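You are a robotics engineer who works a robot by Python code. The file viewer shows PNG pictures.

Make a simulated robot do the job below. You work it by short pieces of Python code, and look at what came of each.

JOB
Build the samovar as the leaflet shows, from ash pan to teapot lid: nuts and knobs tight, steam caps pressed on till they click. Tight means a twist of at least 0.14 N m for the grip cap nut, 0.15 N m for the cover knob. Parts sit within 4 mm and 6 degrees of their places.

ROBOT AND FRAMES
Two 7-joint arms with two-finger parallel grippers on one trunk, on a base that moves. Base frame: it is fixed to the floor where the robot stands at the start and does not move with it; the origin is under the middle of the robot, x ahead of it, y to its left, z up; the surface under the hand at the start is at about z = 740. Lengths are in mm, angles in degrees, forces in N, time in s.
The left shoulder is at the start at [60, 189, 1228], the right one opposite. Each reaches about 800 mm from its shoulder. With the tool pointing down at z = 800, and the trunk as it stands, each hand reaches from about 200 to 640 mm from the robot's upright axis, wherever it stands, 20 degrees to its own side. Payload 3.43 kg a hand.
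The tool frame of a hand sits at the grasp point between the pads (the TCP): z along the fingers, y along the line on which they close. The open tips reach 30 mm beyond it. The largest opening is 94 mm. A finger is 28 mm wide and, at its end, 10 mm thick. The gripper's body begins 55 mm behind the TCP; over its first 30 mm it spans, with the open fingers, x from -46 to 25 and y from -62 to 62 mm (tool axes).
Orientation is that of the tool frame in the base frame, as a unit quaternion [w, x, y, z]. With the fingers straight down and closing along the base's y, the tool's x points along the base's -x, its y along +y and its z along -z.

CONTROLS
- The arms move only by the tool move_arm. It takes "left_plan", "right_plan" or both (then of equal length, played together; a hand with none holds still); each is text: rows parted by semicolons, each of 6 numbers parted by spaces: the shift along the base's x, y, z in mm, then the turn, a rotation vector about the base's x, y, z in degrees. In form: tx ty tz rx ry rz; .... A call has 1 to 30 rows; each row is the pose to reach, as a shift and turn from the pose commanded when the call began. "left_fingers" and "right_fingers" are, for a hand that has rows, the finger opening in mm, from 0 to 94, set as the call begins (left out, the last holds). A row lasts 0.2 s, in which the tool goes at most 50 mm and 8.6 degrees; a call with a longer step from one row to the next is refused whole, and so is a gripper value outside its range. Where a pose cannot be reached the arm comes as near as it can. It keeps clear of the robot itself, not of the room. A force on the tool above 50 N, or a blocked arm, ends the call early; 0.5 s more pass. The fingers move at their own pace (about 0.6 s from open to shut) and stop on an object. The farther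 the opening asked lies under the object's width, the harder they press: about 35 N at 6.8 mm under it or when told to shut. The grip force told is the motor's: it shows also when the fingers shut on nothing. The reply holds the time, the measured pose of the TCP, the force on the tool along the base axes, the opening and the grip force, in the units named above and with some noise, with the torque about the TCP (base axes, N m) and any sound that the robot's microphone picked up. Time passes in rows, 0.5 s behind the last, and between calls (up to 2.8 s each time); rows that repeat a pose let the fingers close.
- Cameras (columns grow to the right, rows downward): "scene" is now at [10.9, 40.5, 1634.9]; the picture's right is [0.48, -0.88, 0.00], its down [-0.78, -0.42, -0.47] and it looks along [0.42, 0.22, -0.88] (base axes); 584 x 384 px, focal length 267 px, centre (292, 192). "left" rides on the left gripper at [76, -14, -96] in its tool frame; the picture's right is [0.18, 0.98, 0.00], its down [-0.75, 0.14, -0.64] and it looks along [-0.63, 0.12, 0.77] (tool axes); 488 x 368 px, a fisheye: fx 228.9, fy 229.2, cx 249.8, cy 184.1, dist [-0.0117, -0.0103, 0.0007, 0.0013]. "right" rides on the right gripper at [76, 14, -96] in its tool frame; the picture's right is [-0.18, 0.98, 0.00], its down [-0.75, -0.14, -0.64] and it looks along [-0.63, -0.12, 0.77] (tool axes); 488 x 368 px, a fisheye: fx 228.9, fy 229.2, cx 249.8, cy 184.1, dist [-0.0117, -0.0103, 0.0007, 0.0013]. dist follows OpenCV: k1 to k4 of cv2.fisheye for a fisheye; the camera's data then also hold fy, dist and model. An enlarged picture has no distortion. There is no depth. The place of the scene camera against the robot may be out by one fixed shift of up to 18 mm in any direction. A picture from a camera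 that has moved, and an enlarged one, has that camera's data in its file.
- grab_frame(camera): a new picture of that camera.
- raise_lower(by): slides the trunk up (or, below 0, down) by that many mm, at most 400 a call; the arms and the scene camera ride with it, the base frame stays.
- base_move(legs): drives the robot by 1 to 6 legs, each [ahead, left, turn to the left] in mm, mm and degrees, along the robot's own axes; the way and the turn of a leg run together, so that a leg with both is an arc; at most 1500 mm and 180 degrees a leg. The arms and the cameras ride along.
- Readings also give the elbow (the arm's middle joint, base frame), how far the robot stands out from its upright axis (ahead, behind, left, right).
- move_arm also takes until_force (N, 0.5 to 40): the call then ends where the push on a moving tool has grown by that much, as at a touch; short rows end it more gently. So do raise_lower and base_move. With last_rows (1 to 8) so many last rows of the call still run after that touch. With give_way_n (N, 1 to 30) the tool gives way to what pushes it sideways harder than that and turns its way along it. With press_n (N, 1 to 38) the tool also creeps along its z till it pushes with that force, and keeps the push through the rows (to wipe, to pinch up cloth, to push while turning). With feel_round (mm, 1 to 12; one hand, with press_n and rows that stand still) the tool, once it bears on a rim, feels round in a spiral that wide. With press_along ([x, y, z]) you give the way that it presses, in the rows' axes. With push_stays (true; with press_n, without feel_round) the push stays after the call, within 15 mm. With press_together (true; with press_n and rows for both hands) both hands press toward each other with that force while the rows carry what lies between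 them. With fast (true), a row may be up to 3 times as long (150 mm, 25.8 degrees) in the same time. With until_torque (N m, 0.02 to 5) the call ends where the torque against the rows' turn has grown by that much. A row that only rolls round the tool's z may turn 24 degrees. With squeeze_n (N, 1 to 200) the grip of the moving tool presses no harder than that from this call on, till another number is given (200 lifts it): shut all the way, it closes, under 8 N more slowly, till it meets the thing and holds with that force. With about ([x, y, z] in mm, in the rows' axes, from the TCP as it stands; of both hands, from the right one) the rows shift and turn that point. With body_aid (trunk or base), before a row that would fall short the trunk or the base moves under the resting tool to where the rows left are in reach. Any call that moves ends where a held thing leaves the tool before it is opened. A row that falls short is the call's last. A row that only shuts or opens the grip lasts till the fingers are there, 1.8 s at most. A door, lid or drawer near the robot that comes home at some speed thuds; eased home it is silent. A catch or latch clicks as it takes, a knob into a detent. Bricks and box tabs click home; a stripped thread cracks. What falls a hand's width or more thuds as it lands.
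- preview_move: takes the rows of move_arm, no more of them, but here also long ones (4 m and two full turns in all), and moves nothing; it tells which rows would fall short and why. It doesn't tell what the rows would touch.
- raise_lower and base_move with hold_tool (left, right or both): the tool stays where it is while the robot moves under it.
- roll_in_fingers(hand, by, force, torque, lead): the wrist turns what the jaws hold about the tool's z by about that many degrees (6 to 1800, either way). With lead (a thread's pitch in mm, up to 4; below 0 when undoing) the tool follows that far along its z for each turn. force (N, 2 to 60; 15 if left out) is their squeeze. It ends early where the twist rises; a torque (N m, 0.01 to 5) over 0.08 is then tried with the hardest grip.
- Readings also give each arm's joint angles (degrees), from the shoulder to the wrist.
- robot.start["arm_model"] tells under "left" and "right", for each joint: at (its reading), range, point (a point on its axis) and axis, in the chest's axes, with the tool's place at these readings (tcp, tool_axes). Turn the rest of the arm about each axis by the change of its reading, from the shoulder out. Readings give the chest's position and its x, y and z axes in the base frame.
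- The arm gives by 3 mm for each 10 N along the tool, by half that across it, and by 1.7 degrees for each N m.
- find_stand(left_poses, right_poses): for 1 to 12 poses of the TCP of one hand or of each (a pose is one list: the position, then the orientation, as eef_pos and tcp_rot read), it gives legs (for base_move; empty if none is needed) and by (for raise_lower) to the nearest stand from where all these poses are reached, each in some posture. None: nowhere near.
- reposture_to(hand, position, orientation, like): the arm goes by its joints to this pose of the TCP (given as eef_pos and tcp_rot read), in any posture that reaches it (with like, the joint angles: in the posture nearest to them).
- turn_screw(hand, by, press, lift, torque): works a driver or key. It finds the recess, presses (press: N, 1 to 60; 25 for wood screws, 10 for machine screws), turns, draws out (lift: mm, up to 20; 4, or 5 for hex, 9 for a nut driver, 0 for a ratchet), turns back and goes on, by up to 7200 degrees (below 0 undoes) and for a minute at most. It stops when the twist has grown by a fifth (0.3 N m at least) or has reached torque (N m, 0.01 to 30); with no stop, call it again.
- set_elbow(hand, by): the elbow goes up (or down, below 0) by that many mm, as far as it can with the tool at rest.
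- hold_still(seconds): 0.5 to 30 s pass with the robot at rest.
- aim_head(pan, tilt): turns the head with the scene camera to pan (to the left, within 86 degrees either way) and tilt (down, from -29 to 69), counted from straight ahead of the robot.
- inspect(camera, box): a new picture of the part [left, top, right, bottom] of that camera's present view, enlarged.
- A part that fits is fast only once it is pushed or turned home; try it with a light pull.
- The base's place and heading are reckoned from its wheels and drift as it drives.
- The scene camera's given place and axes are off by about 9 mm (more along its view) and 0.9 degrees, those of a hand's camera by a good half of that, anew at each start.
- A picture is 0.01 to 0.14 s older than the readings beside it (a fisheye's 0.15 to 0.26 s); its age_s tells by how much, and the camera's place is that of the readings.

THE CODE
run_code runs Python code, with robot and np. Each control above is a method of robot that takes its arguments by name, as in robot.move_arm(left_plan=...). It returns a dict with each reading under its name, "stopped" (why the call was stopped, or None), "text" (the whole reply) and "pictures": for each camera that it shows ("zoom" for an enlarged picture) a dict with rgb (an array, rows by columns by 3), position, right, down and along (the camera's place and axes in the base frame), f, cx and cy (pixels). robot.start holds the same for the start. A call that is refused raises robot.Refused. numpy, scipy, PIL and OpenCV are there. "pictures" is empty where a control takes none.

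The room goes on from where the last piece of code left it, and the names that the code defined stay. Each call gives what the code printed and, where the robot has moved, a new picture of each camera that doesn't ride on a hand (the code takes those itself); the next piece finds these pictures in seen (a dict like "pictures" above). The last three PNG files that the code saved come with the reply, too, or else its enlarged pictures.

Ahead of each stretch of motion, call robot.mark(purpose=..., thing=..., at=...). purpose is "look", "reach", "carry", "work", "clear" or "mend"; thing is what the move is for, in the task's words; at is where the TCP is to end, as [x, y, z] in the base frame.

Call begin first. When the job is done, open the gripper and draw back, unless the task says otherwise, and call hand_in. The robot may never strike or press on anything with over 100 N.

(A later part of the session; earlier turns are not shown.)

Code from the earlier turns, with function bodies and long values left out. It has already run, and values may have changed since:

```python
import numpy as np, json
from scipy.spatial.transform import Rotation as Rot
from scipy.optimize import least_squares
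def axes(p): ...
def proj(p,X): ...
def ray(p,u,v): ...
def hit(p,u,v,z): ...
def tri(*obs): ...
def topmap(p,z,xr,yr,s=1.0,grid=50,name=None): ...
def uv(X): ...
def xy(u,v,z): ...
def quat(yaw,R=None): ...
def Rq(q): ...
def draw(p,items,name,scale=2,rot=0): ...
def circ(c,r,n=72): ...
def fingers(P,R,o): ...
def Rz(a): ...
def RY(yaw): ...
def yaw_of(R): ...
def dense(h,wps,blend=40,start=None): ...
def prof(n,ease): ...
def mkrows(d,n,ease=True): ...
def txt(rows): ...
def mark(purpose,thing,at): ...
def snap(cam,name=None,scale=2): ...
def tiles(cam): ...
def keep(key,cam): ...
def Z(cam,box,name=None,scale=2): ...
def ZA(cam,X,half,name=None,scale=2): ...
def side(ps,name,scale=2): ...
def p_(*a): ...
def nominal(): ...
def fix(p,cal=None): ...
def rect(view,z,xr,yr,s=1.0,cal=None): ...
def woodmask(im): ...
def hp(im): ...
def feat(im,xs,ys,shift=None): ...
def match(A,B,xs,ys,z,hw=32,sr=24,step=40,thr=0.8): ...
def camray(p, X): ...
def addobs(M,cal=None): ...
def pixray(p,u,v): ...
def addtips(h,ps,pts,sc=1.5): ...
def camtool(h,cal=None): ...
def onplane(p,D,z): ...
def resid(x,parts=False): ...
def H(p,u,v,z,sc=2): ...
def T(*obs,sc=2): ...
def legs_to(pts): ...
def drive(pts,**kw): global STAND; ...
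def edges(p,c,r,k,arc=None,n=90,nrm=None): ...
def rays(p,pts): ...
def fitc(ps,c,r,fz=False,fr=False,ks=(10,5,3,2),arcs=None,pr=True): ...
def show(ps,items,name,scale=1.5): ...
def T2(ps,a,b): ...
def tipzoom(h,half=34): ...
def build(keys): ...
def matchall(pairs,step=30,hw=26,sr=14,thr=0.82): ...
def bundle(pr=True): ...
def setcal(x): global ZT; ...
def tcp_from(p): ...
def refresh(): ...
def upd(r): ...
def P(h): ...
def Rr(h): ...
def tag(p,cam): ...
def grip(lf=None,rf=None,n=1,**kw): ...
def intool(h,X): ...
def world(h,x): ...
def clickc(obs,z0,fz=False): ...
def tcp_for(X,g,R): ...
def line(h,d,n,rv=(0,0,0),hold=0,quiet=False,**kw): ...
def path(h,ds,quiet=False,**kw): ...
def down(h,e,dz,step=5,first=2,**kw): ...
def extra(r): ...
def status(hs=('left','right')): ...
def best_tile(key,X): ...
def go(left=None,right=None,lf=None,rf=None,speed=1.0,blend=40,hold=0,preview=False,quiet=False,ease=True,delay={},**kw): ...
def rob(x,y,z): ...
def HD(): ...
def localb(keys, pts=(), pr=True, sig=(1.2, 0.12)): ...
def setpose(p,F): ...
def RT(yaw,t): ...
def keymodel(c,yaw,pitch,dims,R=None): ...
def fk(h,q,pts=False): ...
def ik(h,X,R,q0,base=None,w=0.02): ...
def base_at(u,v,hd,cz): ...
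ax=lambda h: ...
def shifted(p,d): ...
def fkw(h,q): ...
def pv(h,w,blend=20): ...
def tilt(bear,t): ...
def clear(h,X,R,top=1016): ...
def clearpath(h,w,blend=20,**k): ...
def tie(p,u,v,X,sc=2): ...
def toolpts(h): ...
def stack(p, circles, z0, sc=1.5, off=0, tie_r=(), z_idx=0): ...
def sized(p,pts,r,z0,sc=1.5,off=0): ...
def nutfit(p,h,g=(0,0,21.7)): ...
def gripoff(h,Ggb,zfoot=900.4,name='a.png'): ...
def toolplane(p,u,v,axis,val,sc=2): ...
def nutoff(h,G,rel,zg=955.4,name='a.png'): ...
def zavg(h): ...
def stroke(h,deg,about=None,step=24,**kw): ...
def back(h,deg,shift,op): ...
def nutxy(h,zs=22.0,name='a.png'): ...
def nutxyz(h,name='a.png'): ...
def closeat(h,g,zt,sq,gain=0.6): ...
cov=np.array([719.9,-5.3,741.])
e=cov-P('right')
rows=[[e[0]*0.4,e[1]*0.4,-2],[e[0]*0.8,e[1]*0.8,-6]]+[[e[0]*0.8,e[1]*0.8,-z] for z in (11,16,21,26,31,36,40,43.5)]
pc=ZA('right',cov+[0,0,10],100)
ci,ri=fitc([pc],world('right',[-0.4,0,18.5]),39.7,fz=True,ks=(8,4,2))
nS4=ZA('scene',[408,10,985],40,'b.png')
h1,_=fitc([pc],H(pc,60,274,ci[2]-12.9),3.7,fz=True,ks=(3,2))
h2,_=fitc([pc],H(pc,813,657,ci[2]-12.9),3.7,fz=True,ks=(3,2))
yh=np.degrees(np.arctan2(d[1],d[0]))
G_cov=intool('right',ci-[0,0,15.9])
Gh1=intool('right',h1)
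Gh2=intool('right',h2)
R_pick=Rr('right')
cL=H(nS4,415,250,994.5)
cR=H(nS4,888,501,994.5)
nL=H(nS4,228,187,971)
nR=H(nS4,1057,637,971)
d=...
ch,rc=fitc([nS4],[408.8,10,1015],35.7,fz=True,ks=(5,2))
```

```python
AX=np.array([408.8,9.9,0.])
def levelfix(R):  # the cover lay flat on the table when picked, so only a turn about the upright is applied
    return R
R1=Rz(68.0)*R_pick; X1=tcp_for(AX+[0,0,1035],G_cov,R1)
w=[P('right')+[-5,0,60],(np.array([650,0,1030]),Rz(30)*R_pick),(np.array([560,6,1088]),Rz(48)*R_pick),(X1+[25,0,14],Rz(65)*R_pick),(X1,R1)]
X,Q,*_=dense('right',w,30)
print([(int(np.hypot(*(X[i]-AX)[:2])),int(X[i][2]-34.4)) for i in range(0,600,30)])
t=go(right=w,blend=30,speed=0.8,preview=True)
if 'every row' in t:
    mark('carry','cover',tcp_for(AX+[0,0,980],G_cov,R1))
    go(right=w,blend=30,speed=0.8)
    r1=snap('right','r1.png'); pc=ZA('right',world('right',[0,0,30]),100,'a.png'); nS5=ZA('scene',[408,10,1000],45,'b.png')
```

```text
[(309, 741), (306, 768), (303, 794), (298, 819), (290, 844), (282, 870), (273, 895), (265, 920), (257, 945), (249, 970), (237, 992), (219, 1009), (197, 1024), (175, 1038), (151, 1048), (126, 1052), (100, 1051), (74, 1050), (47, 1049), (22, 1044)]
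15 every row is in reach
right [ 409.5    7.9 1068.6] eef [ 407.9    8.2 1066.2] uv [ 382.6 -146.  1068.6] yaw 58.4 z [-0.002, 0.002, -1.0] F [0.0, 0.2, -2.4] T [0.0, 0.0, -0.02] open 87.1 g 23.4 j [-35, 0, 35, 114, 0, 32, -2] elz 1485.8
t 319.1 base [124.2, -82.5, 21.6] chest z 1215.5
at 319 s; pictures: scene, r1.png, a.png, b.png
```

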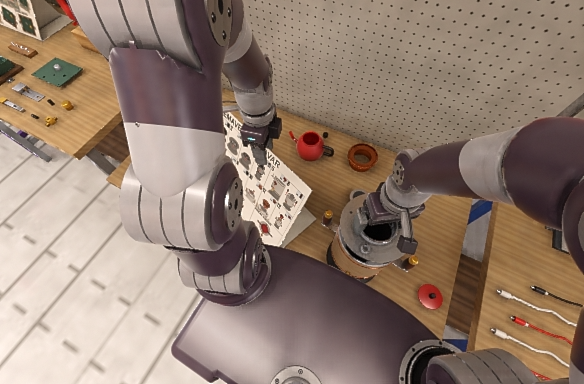

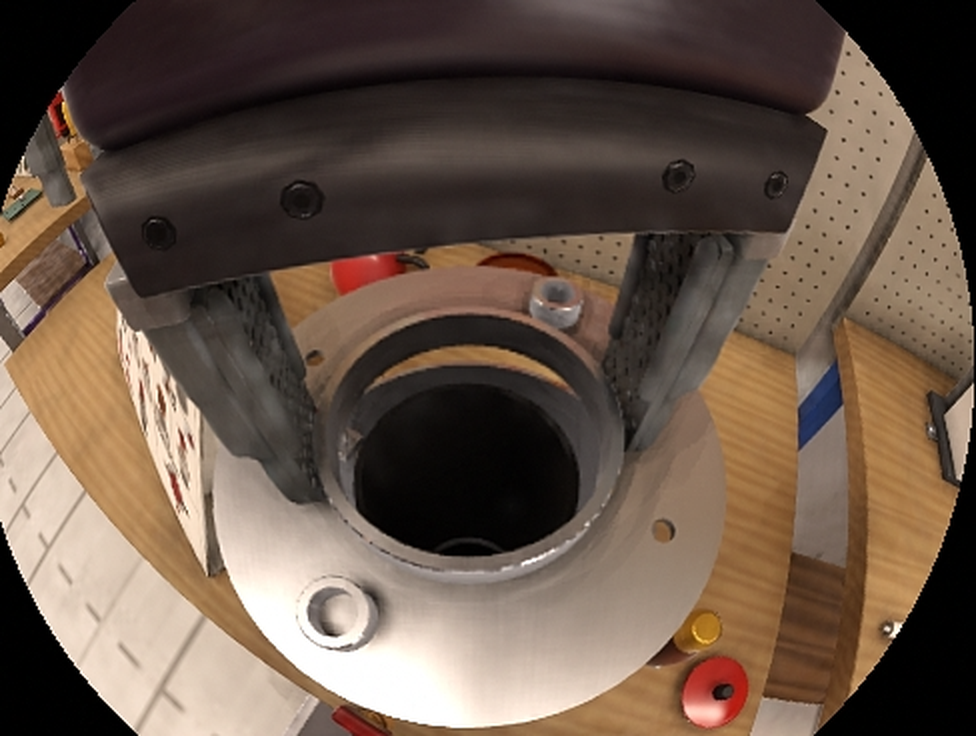

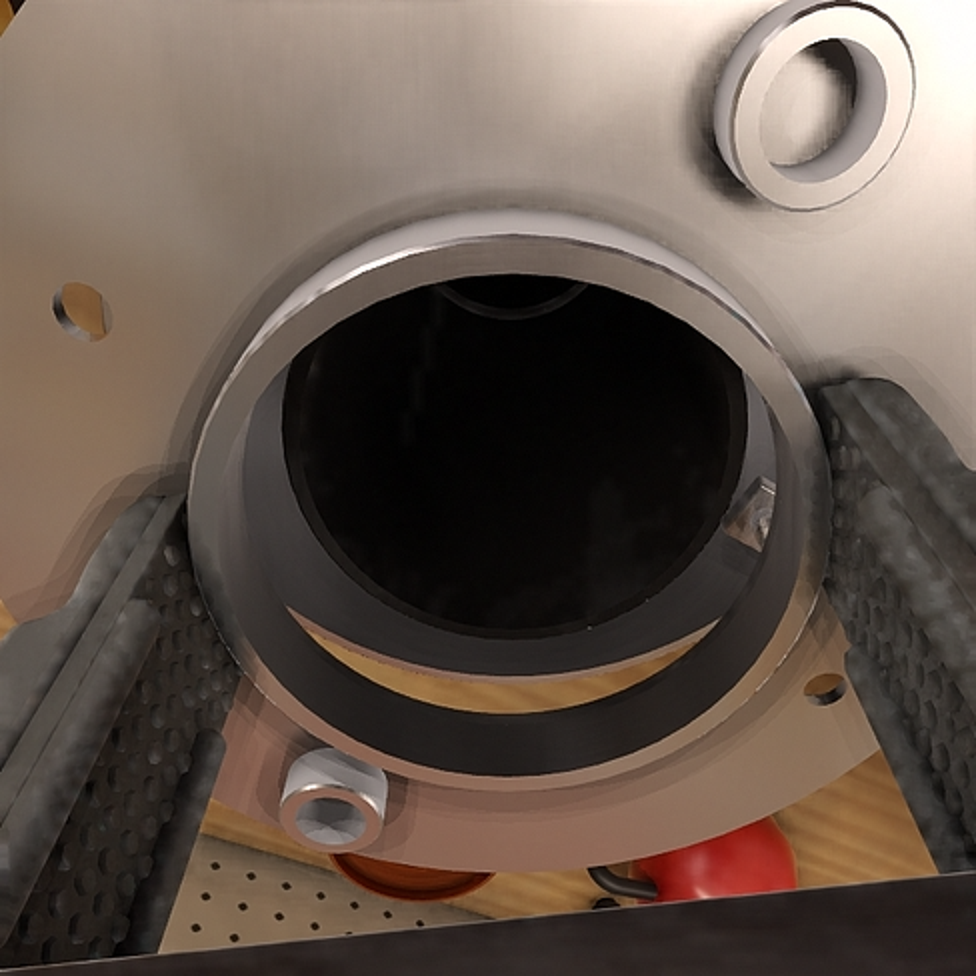

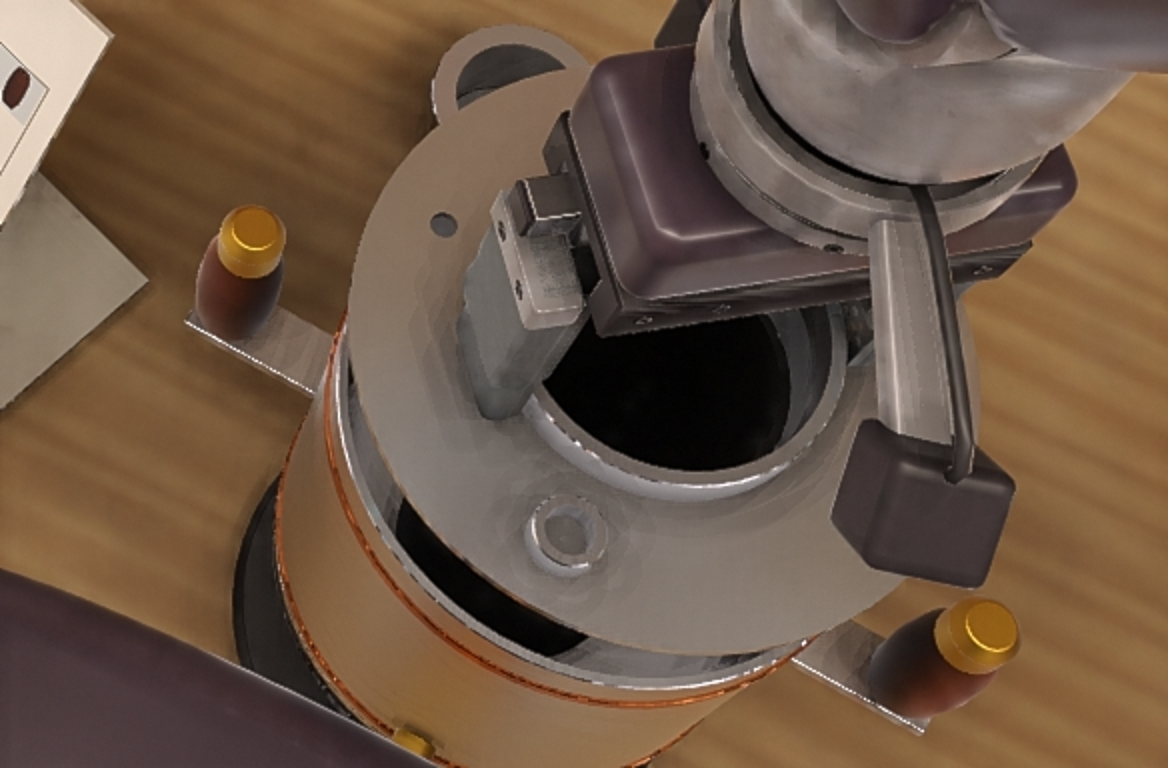

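```python
def covfit(pc,zch=1015,free=True,arc=(-35,150)):
    ci,ri=fitc([pc],world('right',G_cov)+[0,0,15.9],40.02,fz=True,ks=(6,3,2),pr=False)
    ch,rc=fitc([pc],[ci[0],ci[1],zch],38.8,fz=True,fr=True,ks=(14,8,4,2),arcs=[arc])
    if free: ch2,rc2=fitc([pc],ch,38.8,fr=True,ks=(2,2),arcs=[arc])
    print('collar',ci,round(ri,2),intool('right',ci),'chimney-collar',np.round(ch-ci,2)); return ci,ch
pts=[(283,420),(296,500),(345,572),(420,620),(520,638),(610,620),(690,565),(735,495),(748,420)]
cc,_=clickc([(pc,pts,2)],1015,fz=True)
ci,ch=covfit(pc,arc=(-30,145))
show([pc],[circ(ci,40.02),circ(ch,38.8),circ([*ch[:2],980],79.7)],'a.png',2)
pn=ZA('right',nR,25); cn,_=fitc([pn],nR,6.7,fz=True,ks=(30,15,8,4,2)); show([pn],[circ(cn,6.7,30)],'b.png',1)
d=ch-cn; print(np.hypot(*d[:2]),np.degrees(np.arctan2(d[1],d[0]))); d=world('right',Gh2)-world('right',Gh1); print(np.degrees(np.arctan2(d[1],d[0])))
```

```text
click [408.19, 8.99, 1015.0, 38.86] 0.23
circle [408.5, 9.19, 1015.0] r 38.80 n 90 inl 1.00 med 0.10
circle [408.41, 9.07, 1015.19] r 38.80 n 90 inl 1.00 med 0.10
collar [ 409.9    9.  1050.1] 39.99 [-1.1  0.1 18.5] chimney-collar [ -1.4   0.2 -35.1]
circle [445.18, -100.39, 971.0] r 6.61 n 90 inl 1.00 med 0.09
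115.55946854763906 108.50699250519496
108.3078556289965
at 319 s; pictures: a.png, b.png
```

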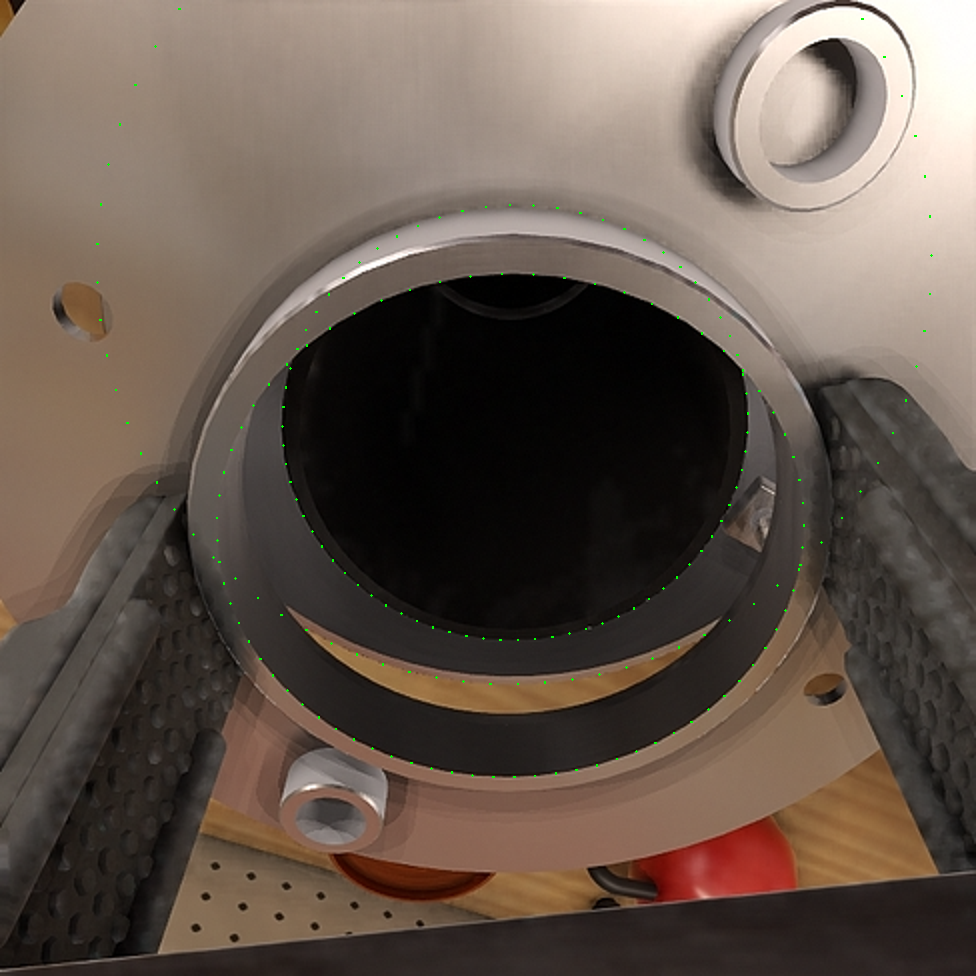

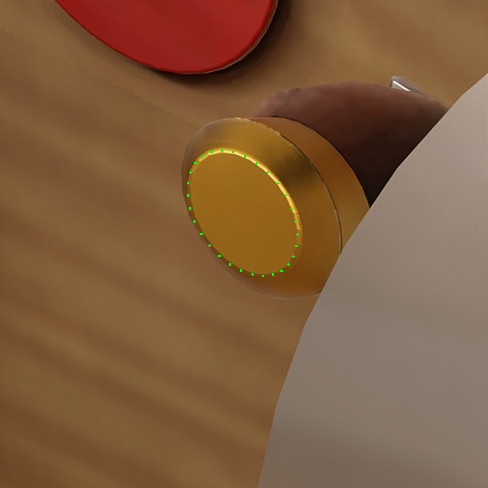

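```python
down('right',[-1.2,0.2],15.5,step=5.2,first=2)
pc=ZA('right',world('right',[0,0,30]),100); ci,ch=covfit(pc,arc=(-20,135))
show([pc],[circ(ci,40.02),circ(ch,38.8)],'a.png',2)
```

```text
right [ 406.4    7.7 1053.5] eef [ 407.1    9.7 1052.3] uv [ 379.7 -145.1 1053.5] yaw 58.3 z [-0.002, 0.001, -1.0] F [-0.3, -0.1, -2.5] T [-0.02, 0.0, 0.0] open 87.1 g 23.1 j [-36, 1, 36, 113, 1, 29, -2] elz 1476.2
t 320.1 base [124.2, -82.5, 21.6] chest z 1215.5
circle [409.94, 5.82, 1015.0] r 38.80 n 90 inl 0.98 med 0.10
circle [410.62, 6.68, 1013.82] r 38.80 n 90 inl 1.00 med 0.08
collar [ 406.8    8.7 1035. ] 40.0 [-1.1  0.2 18.5] chimney-collar [  3.2  -2.9 -20. ]
at 320 s; pictures: scene, a.png
```

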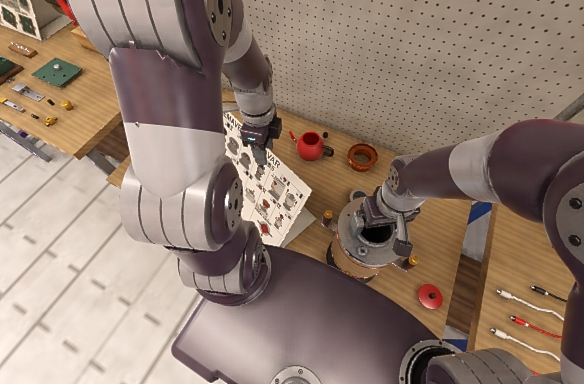

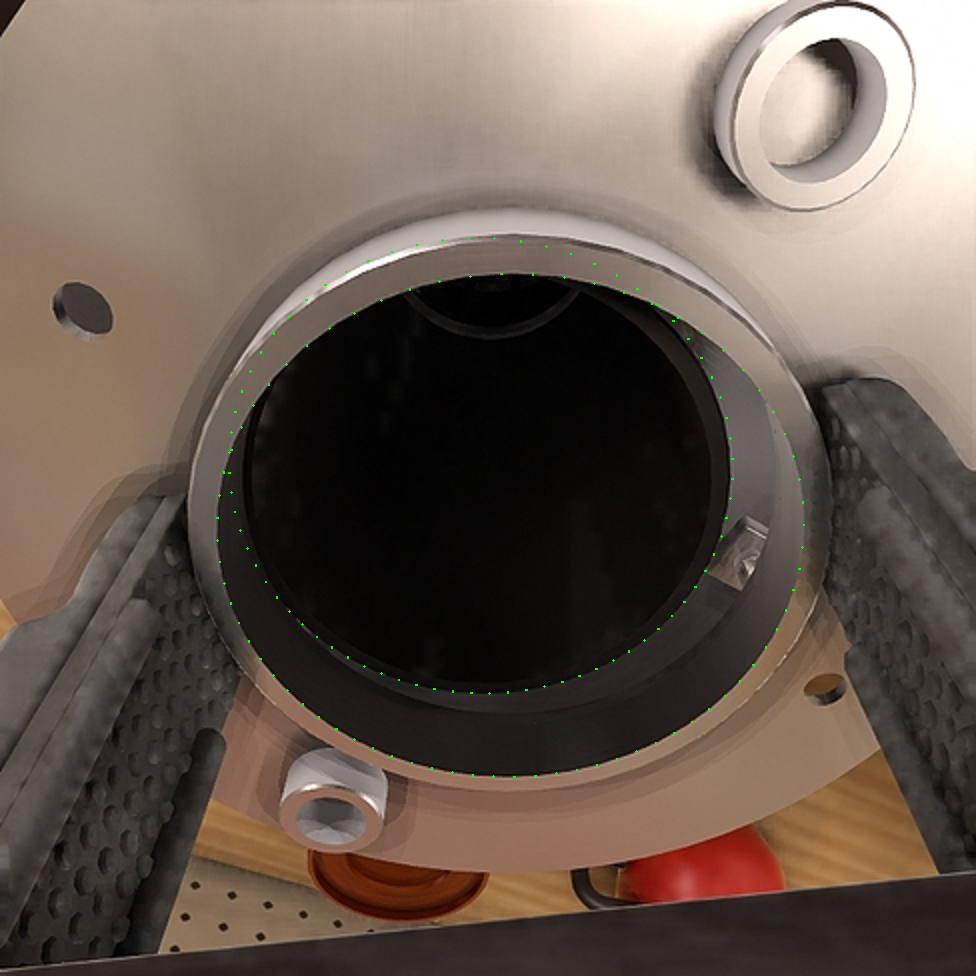

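```python
path('right',[[0.8,-0.6,-0.3],[1.6,-1.2,-0.7]])
pc=ZA('right',world('right',[0,0,30]),100); ci,ch=covfit(pc,zch=1014.3,arc=(-10,135))
show([pc],[circ(ci,40.02),circ(ch,38.8)],'a.png',2)
```

```text
right [ 409.3   10.  1052.8] eef [ 409.6    8.2 1052.6] uv [ 383.2 -144.  1052.8] yaw 58.4 z [-0.003, 0.004, -1.0] F [0.0, 0.1, -2.4] T [0.02, 0.0, -0.01] open 87.1 g 23.3 j [-35, 2, 36, 113, 1, 29, -2] elz 1478.3
t 320.8 base [124.2, -82.5, 21.6] chest z 1215.5
circle [412.48, 9.47, 1014.3] r 38.80 n 90 inl 1.00 med 0.00
circle [412.31, 9.22, 1014.62] r 38.80 n 90 inl 1.00 med 0.01
collar [ 409.6   11.1 1034.3] 40.02 [-1.1  0.2 18.5] chimney-collar [  2.9  -1.6 -20.1]
at 321 s; pictures: scene, a.png
```

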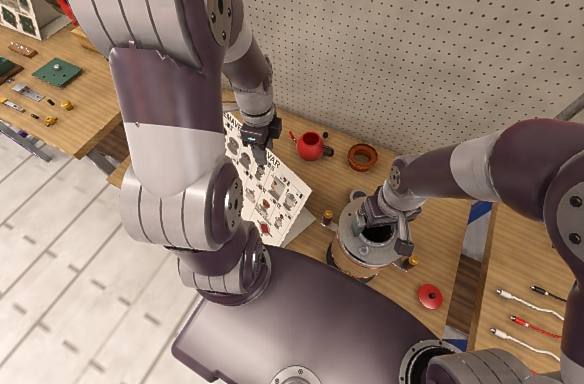

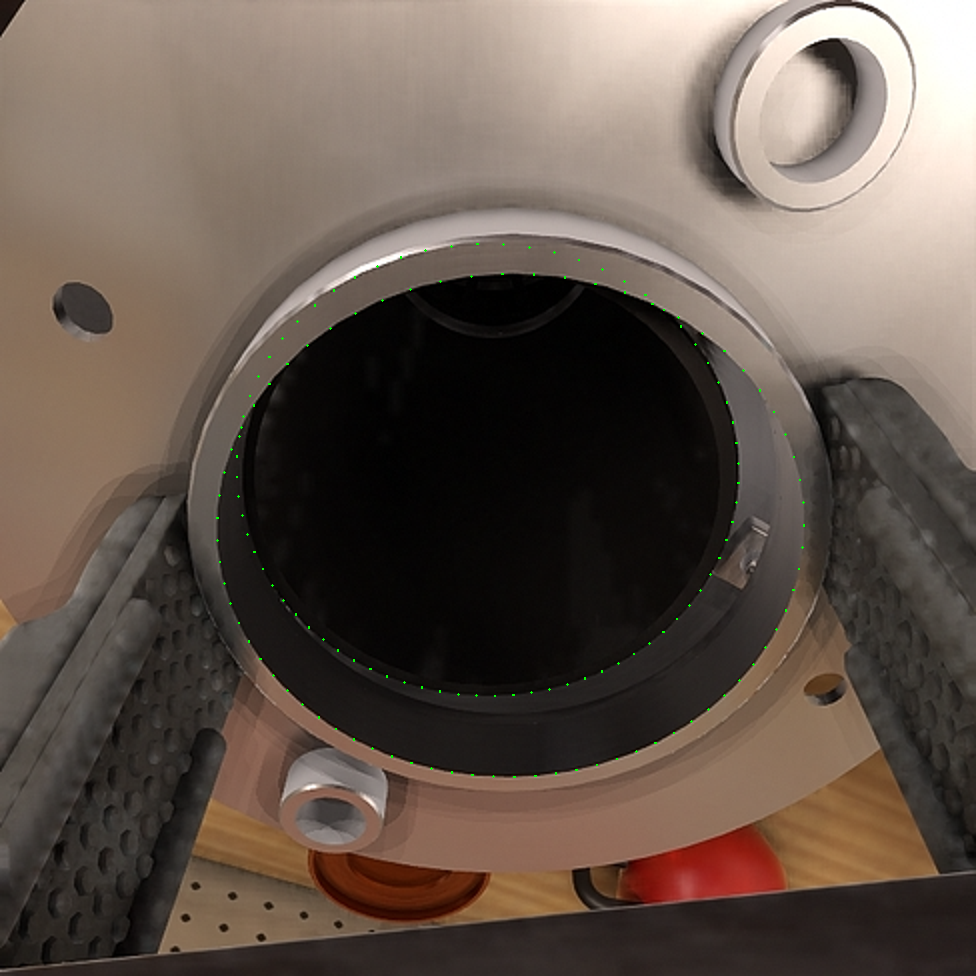

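```python
path('right',[[1.4,-0.85,-0.4],[2.8,-1.7,-1.0]])
pc=ZA('right',world('right',[0,0,30]),100); ci,ch=covfit(pc,zch=1014.5,arc=(-10,130))
show([pc],[circ(ci,40.02),circ(ch,38.8)],'a.png',2)
```

```text
right [ 412.7    7.7 1051. ] eef [ 411.6    7.3 1049.3] uv [ 385.5 -147.5 1051. ] yaw 58.4 z [-0.004, 0.002, -1.0] F [-0.1, 0.4, -1.3] T [0.02, 0.01, -0.02] open 87.1 g 23.5 j [-35, 2, 36, 113, 1, 29, -3] elz 1477.8
t 321.6 base [124.2, -82.5, 21.6] chest z 1215.5
circle [412.23, 9.55, 1014.5] r 38.80 n 90 inl 0.99 med 0.10
circle [411.75, 8.84, 1015.43] r 38.80 n 90 inl 0.99 med 0.03
collar [ 413.1    8.7 1032.5] 39.98 [-1.1  0.2 18.5] chimney-collar [ -0.8   0.8 -17.9]
at 322 s; pictures: scene, a.png
```

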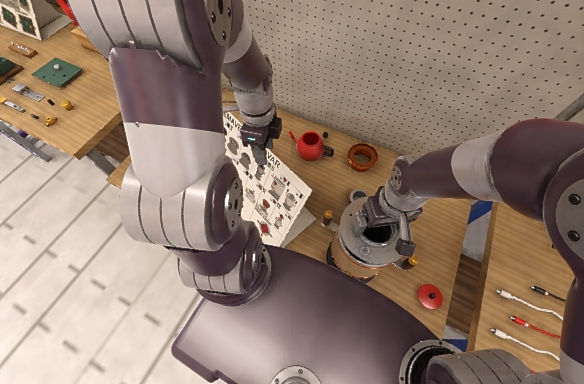

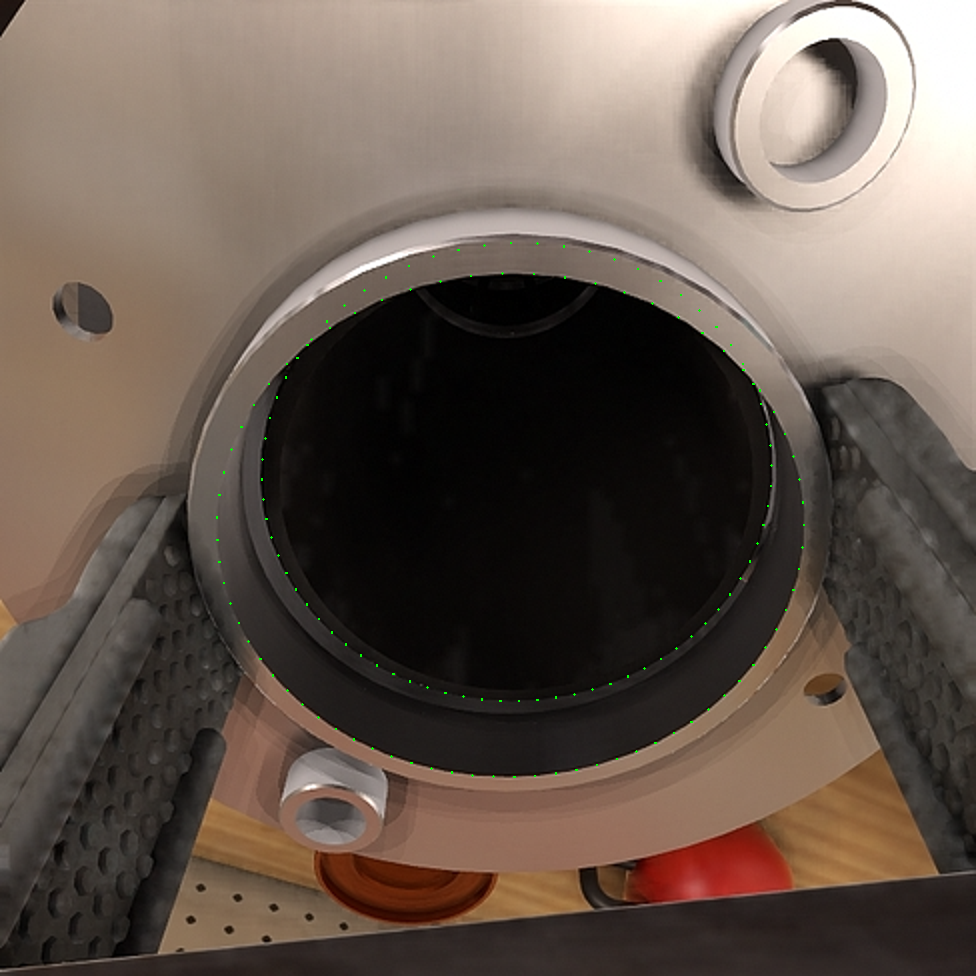

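```python
down('right',[-0.5,0.1],19,step=3.2,first=1,until_force=4,give_way_n=2.5)
pc=ZA('right',world('right',[0,0,30]),100,'a.png'); ph=ZA('right',world('right',Gh1),20,'b.png')
print(world('right',G_cov))
```

```text
right [ 410.9    8.  1031.5] eef [ 410.2    7.2 1032.2] uv [ 384.  -146.5 1031.5] yaw 58.4 z [-0.003, 0.002, -1.0] F [-0.3, -0.4, -1.3] T [-0.02, 0.03, 0.0] open 87.1 g 23.3 j [-35, 4, 38, 112, 1, 25, -3] elz 1466.3
t 323.1 base [124.2, -82.5, 21.6] chest z 1215.5
[411.3   9.  997.1]
at 323 s; pictures: scene, a.png, b.png
```

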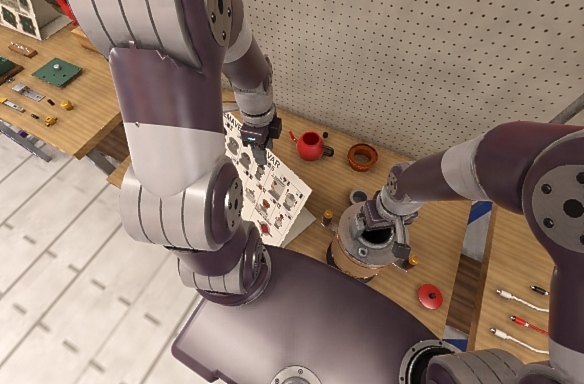

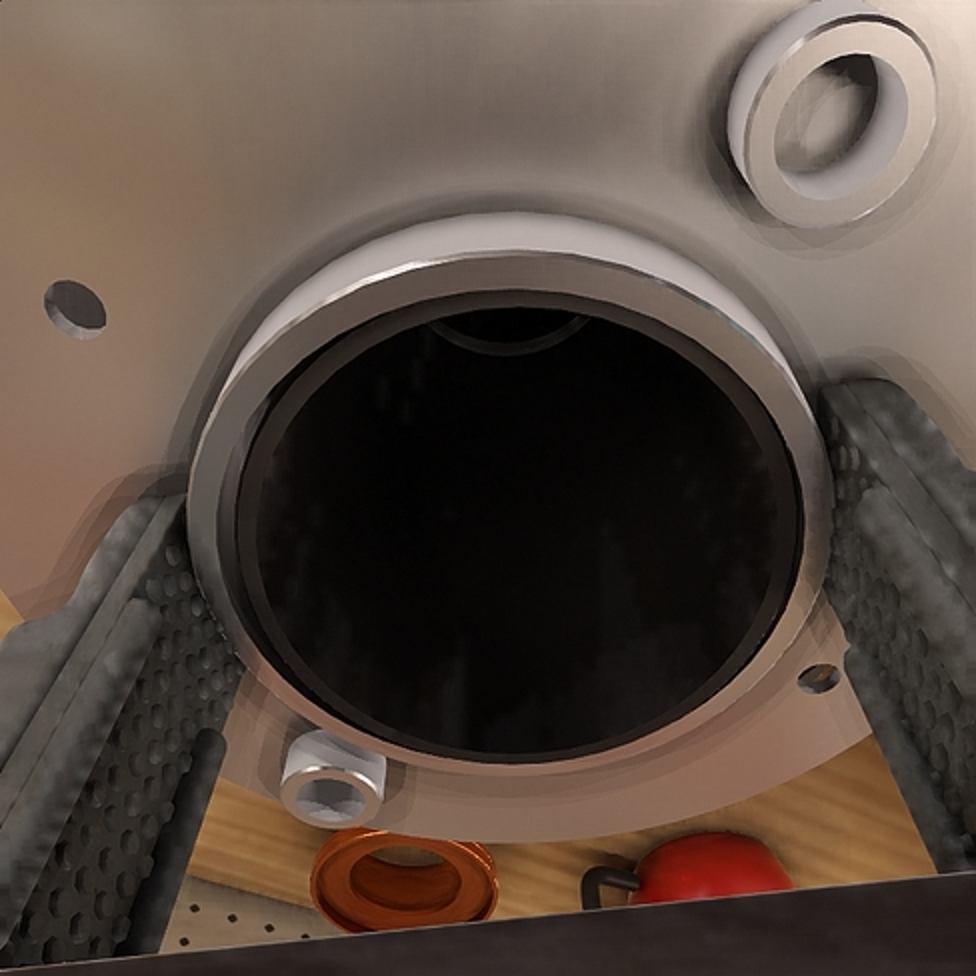

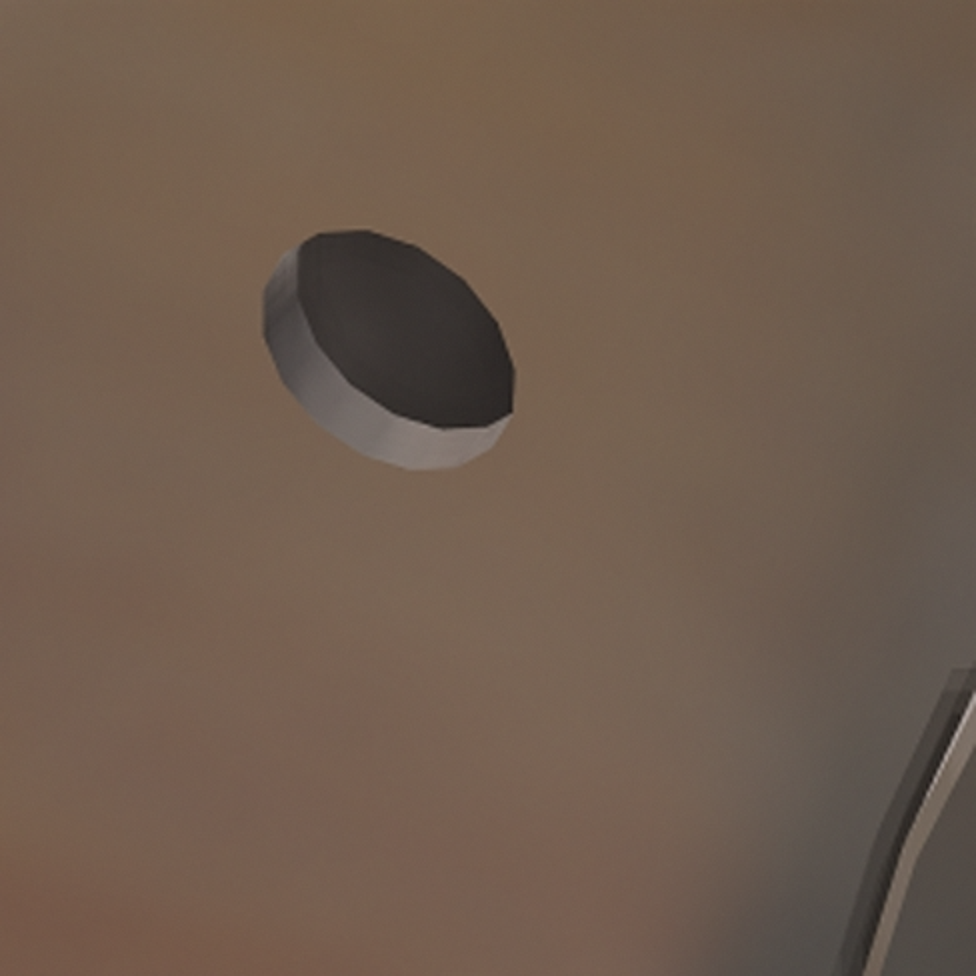

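```python
q=fix(pc)
# rigid fit of the cover: collar top ring + two holes + two vents
Rt=Rr('right'); c0=world('right',G_cov)
loc=lambda g:Rt.apply(g-G_cov)
def fitring3(p,c,r,N0=np.eye(3),ks=(12,6,3,2),arc=None):
    x=np.r_[c,0,0]
    for k in ks:
        N=Rot.from_rotvec([x[3],x[4],0],degrees=True).as_matrix()@N0
        O,d=rays(p,edges(p,x[:3],r,k,arc,nrm=N))
        def res(x):
            n=(Rot.from_rotvec([x[3],x[4],0],degrees=True).as_matrix()@N0)[:,2]
            X=O+d*(((x[:3]-O)@n)/(d@n))[:,None]; return np.linalg.norm(X-x[:3],axis=1)-r
        s=least_squares(res,x,loss='cauchy',f_scale=0.25); x=s.x
    print('ring',np.round(x,2),'med',np.median(np.abs(s.fun)).round(2),len(d)); return x
obs={'h1':((75,309),Gh1),'h2':((818,678),Gh2)}
pc0=pc
def res(x):
    T_=Rot.from_rotvec(x[3:6],degrees=True); o=[]
    for (u,v),g in obs.values(): o+=list(proj(q,c0+x[:3]+T_.apply(loc(g)))[0]*2-[u,v])
    n=T_.apply([0,0,1]); cc=c0+x[:3]+T_.apply([0,0,15.9])
    O,d=rays(pc,[(u/2,v/2) for u,v in [(500,291),(400,307),(620,307),(219,520),(240,420),(250,650),(805,540),(780,420),(780,630),(520,763),(400,748),(650,742)]])
    X=O+d*(((cc-O)@n)/(d@n))[:,None]; o+=list((np.linalg.norm(X-cc,axis=1)-40.02)*3)
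    return np.array(o)
s=least_squares(res,np.zeros(6)); x=s.x; print(np.round(x,2),np.round(s.fun,1))
T_=Rot.from_rotvec(x[3:6],degrees=True)
ch,rc=fitc([pc],[*c0[:2],1015],35.7,fr=True,ks=(10,5,3,2))
pn=ZA('right',nR,25); cn,_=fitc([pn],nR+[2,0,0],6.7,fz=True,ks=(30,15,8,4,2))
d=(ch-cn)[:2]; print(np.linalg.norm(d),np.degrees(np.arctan2(d[1],d[0]))); d/=np.linalg.norm(d)
for sgn,g in ((-1,Gh1),(1,Gh2)): hb=c0+x[:3]+T_.apply(loc(g)-[0,0,3]); print('hole',hb,'stud-hole',np.r_[ch[:2]+sgn*63.5*d,994.5]-hb)
show([pc],[circ(ch,35.7),c0+x[:3]+T_.apply(circ([0,0,15.9],40.02))],'a.png',2)
nS6=ZA('scene',[408,10,1000],45,'b.png')
```

```text
[-0.9 -0.8  0.7 -4.1  3.1 -1. ] [-1.1  0.1  0.9  1.9 -0.4  0.5 -0.9 -0.8  3.   2.7 -0.9  0.5  1.3 -1.6 -0.6  4. ]
circle [410.05, 7.69, 1016.41] r 35.70 n 67 inl 0.84 med 0.17
circle [445.51, -99.62, 971.0] r 6.59 n 84 inl 1.00 med 0.06
113.01694810109294 108.28586562222245
hole [ 429.4  -52.2 1001. ] stud-hole [ 0.6 -0.4 -6.5]
hole [391.5  68.5 994.6] stud-hole [-1.4 -0.6 -0.1]
at 323 s; pictures: a.png, b.png
```

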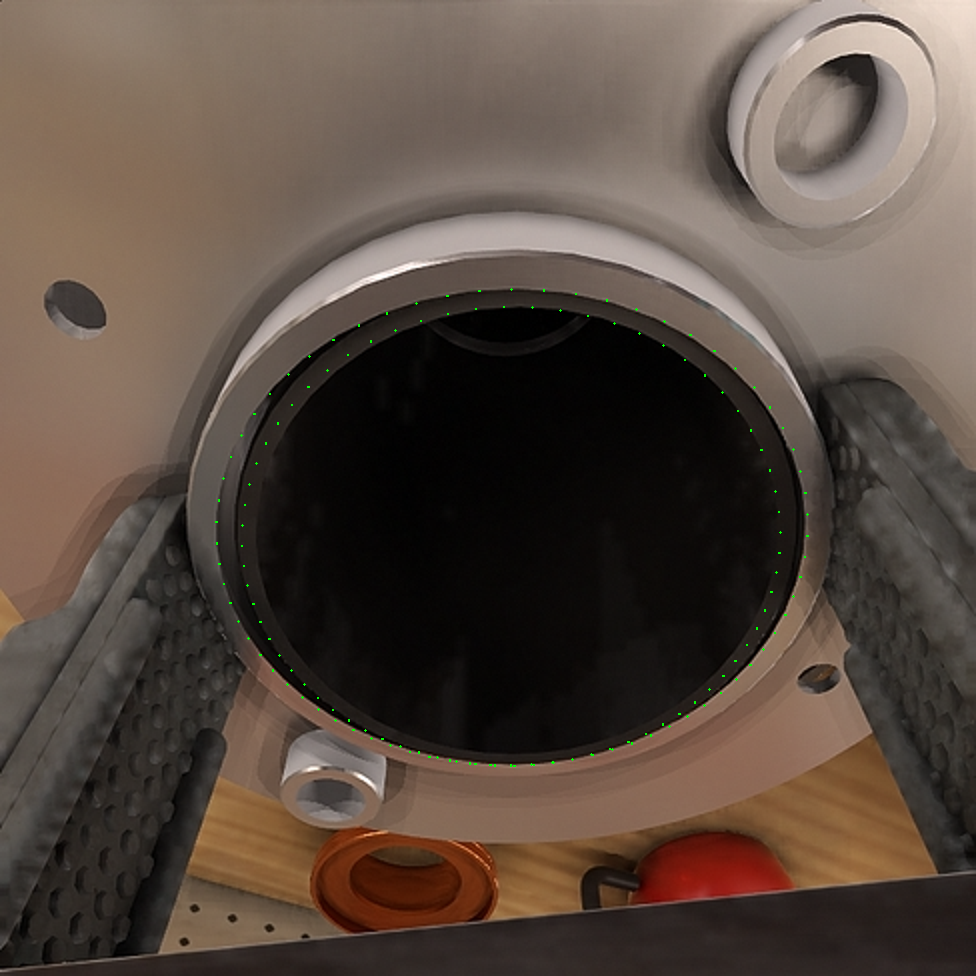

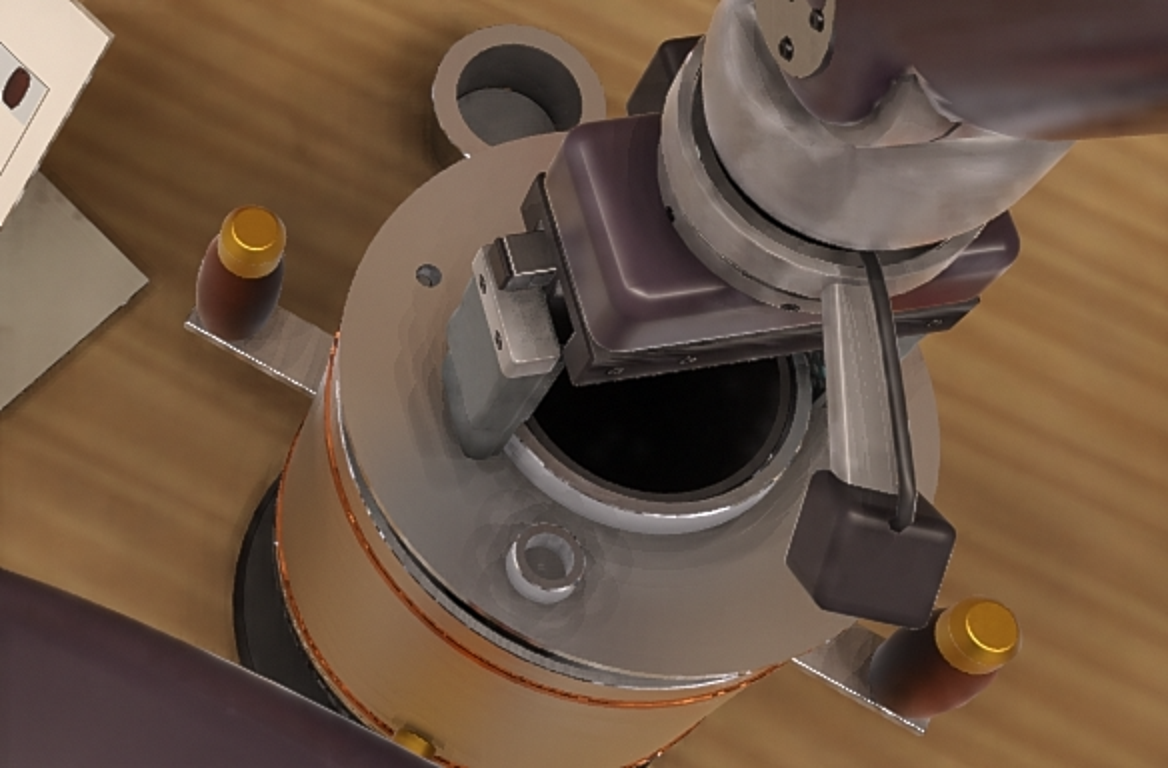

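```python
z1=ZA('scene',[389,69,997],8); z2=ZA('right',world('right',Gh2)+[0,0,-3],14); z3=ZA('left',[389,69,997],14)
side([z1],'a.png',1.6); side([z2,z3],'b.png',1.5)
```

```text
at 323 s; pictures: a.png, b.png
```

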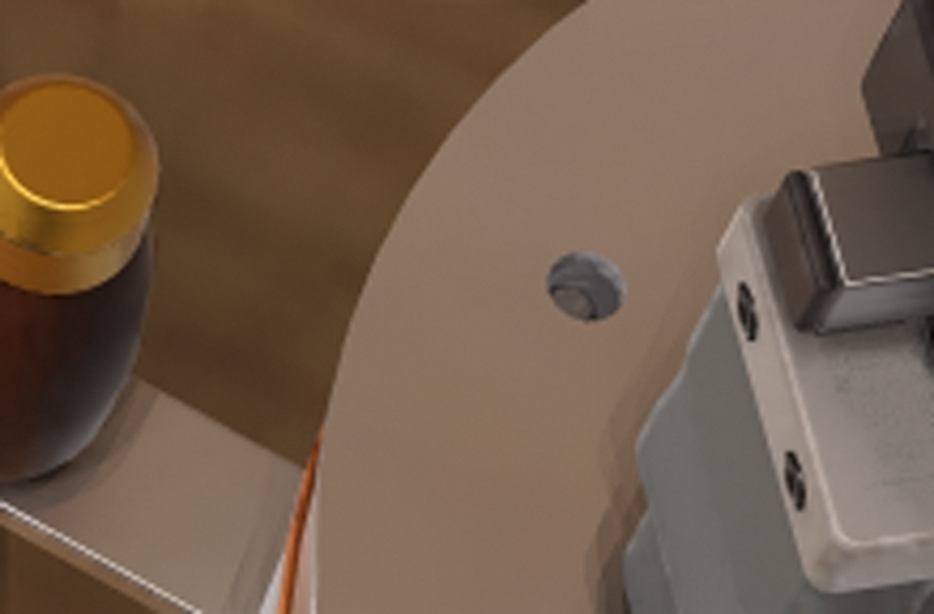

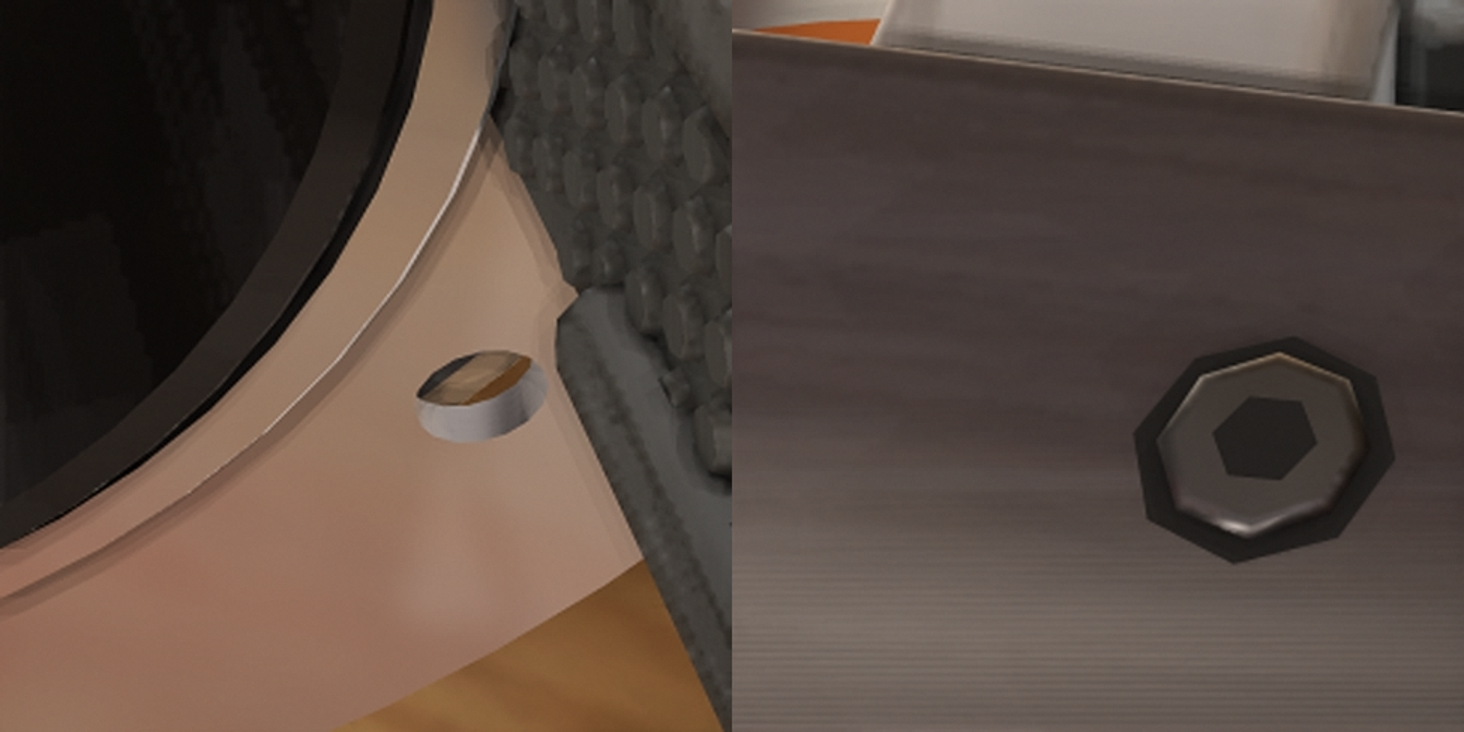

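```python
down('right',[-0.4,0.2],19,step=2.4,first=1,until_force=5,give_way_n=2.5)
pc=ZA('right',world('right',[0,0,30]),100,'a.png'); nS6=ZA('scene',[408,10,1000],45,'b.png')
print(world('right',G_cov))
```

```text
>> stopped in row 8 (right hand): the force on the tool changed by as much as was asked; the commanded pose now lies on the row's line, as far along as the tool got
right [ 411.6    8.7 1015.2] eef [ 408.5    7.8 1014.6] uv [ 384.9 -146.1 1015.2] yaw 58.5 z [-0.004, 0.003, -1.0] F [-0.2, 0.3, -1.5] T [0.0, 0.01, 0.05] open 86.6 g 22.3 j [-35, 6, 40, 112, 1, 22, -3] elz 1457.1
t 325.3 base [124.2, -82.5, 21.6] chest z 1215.4
[411.9   9.8 980.8]
at 325 s; pictures: scene, a.png, b.png
```

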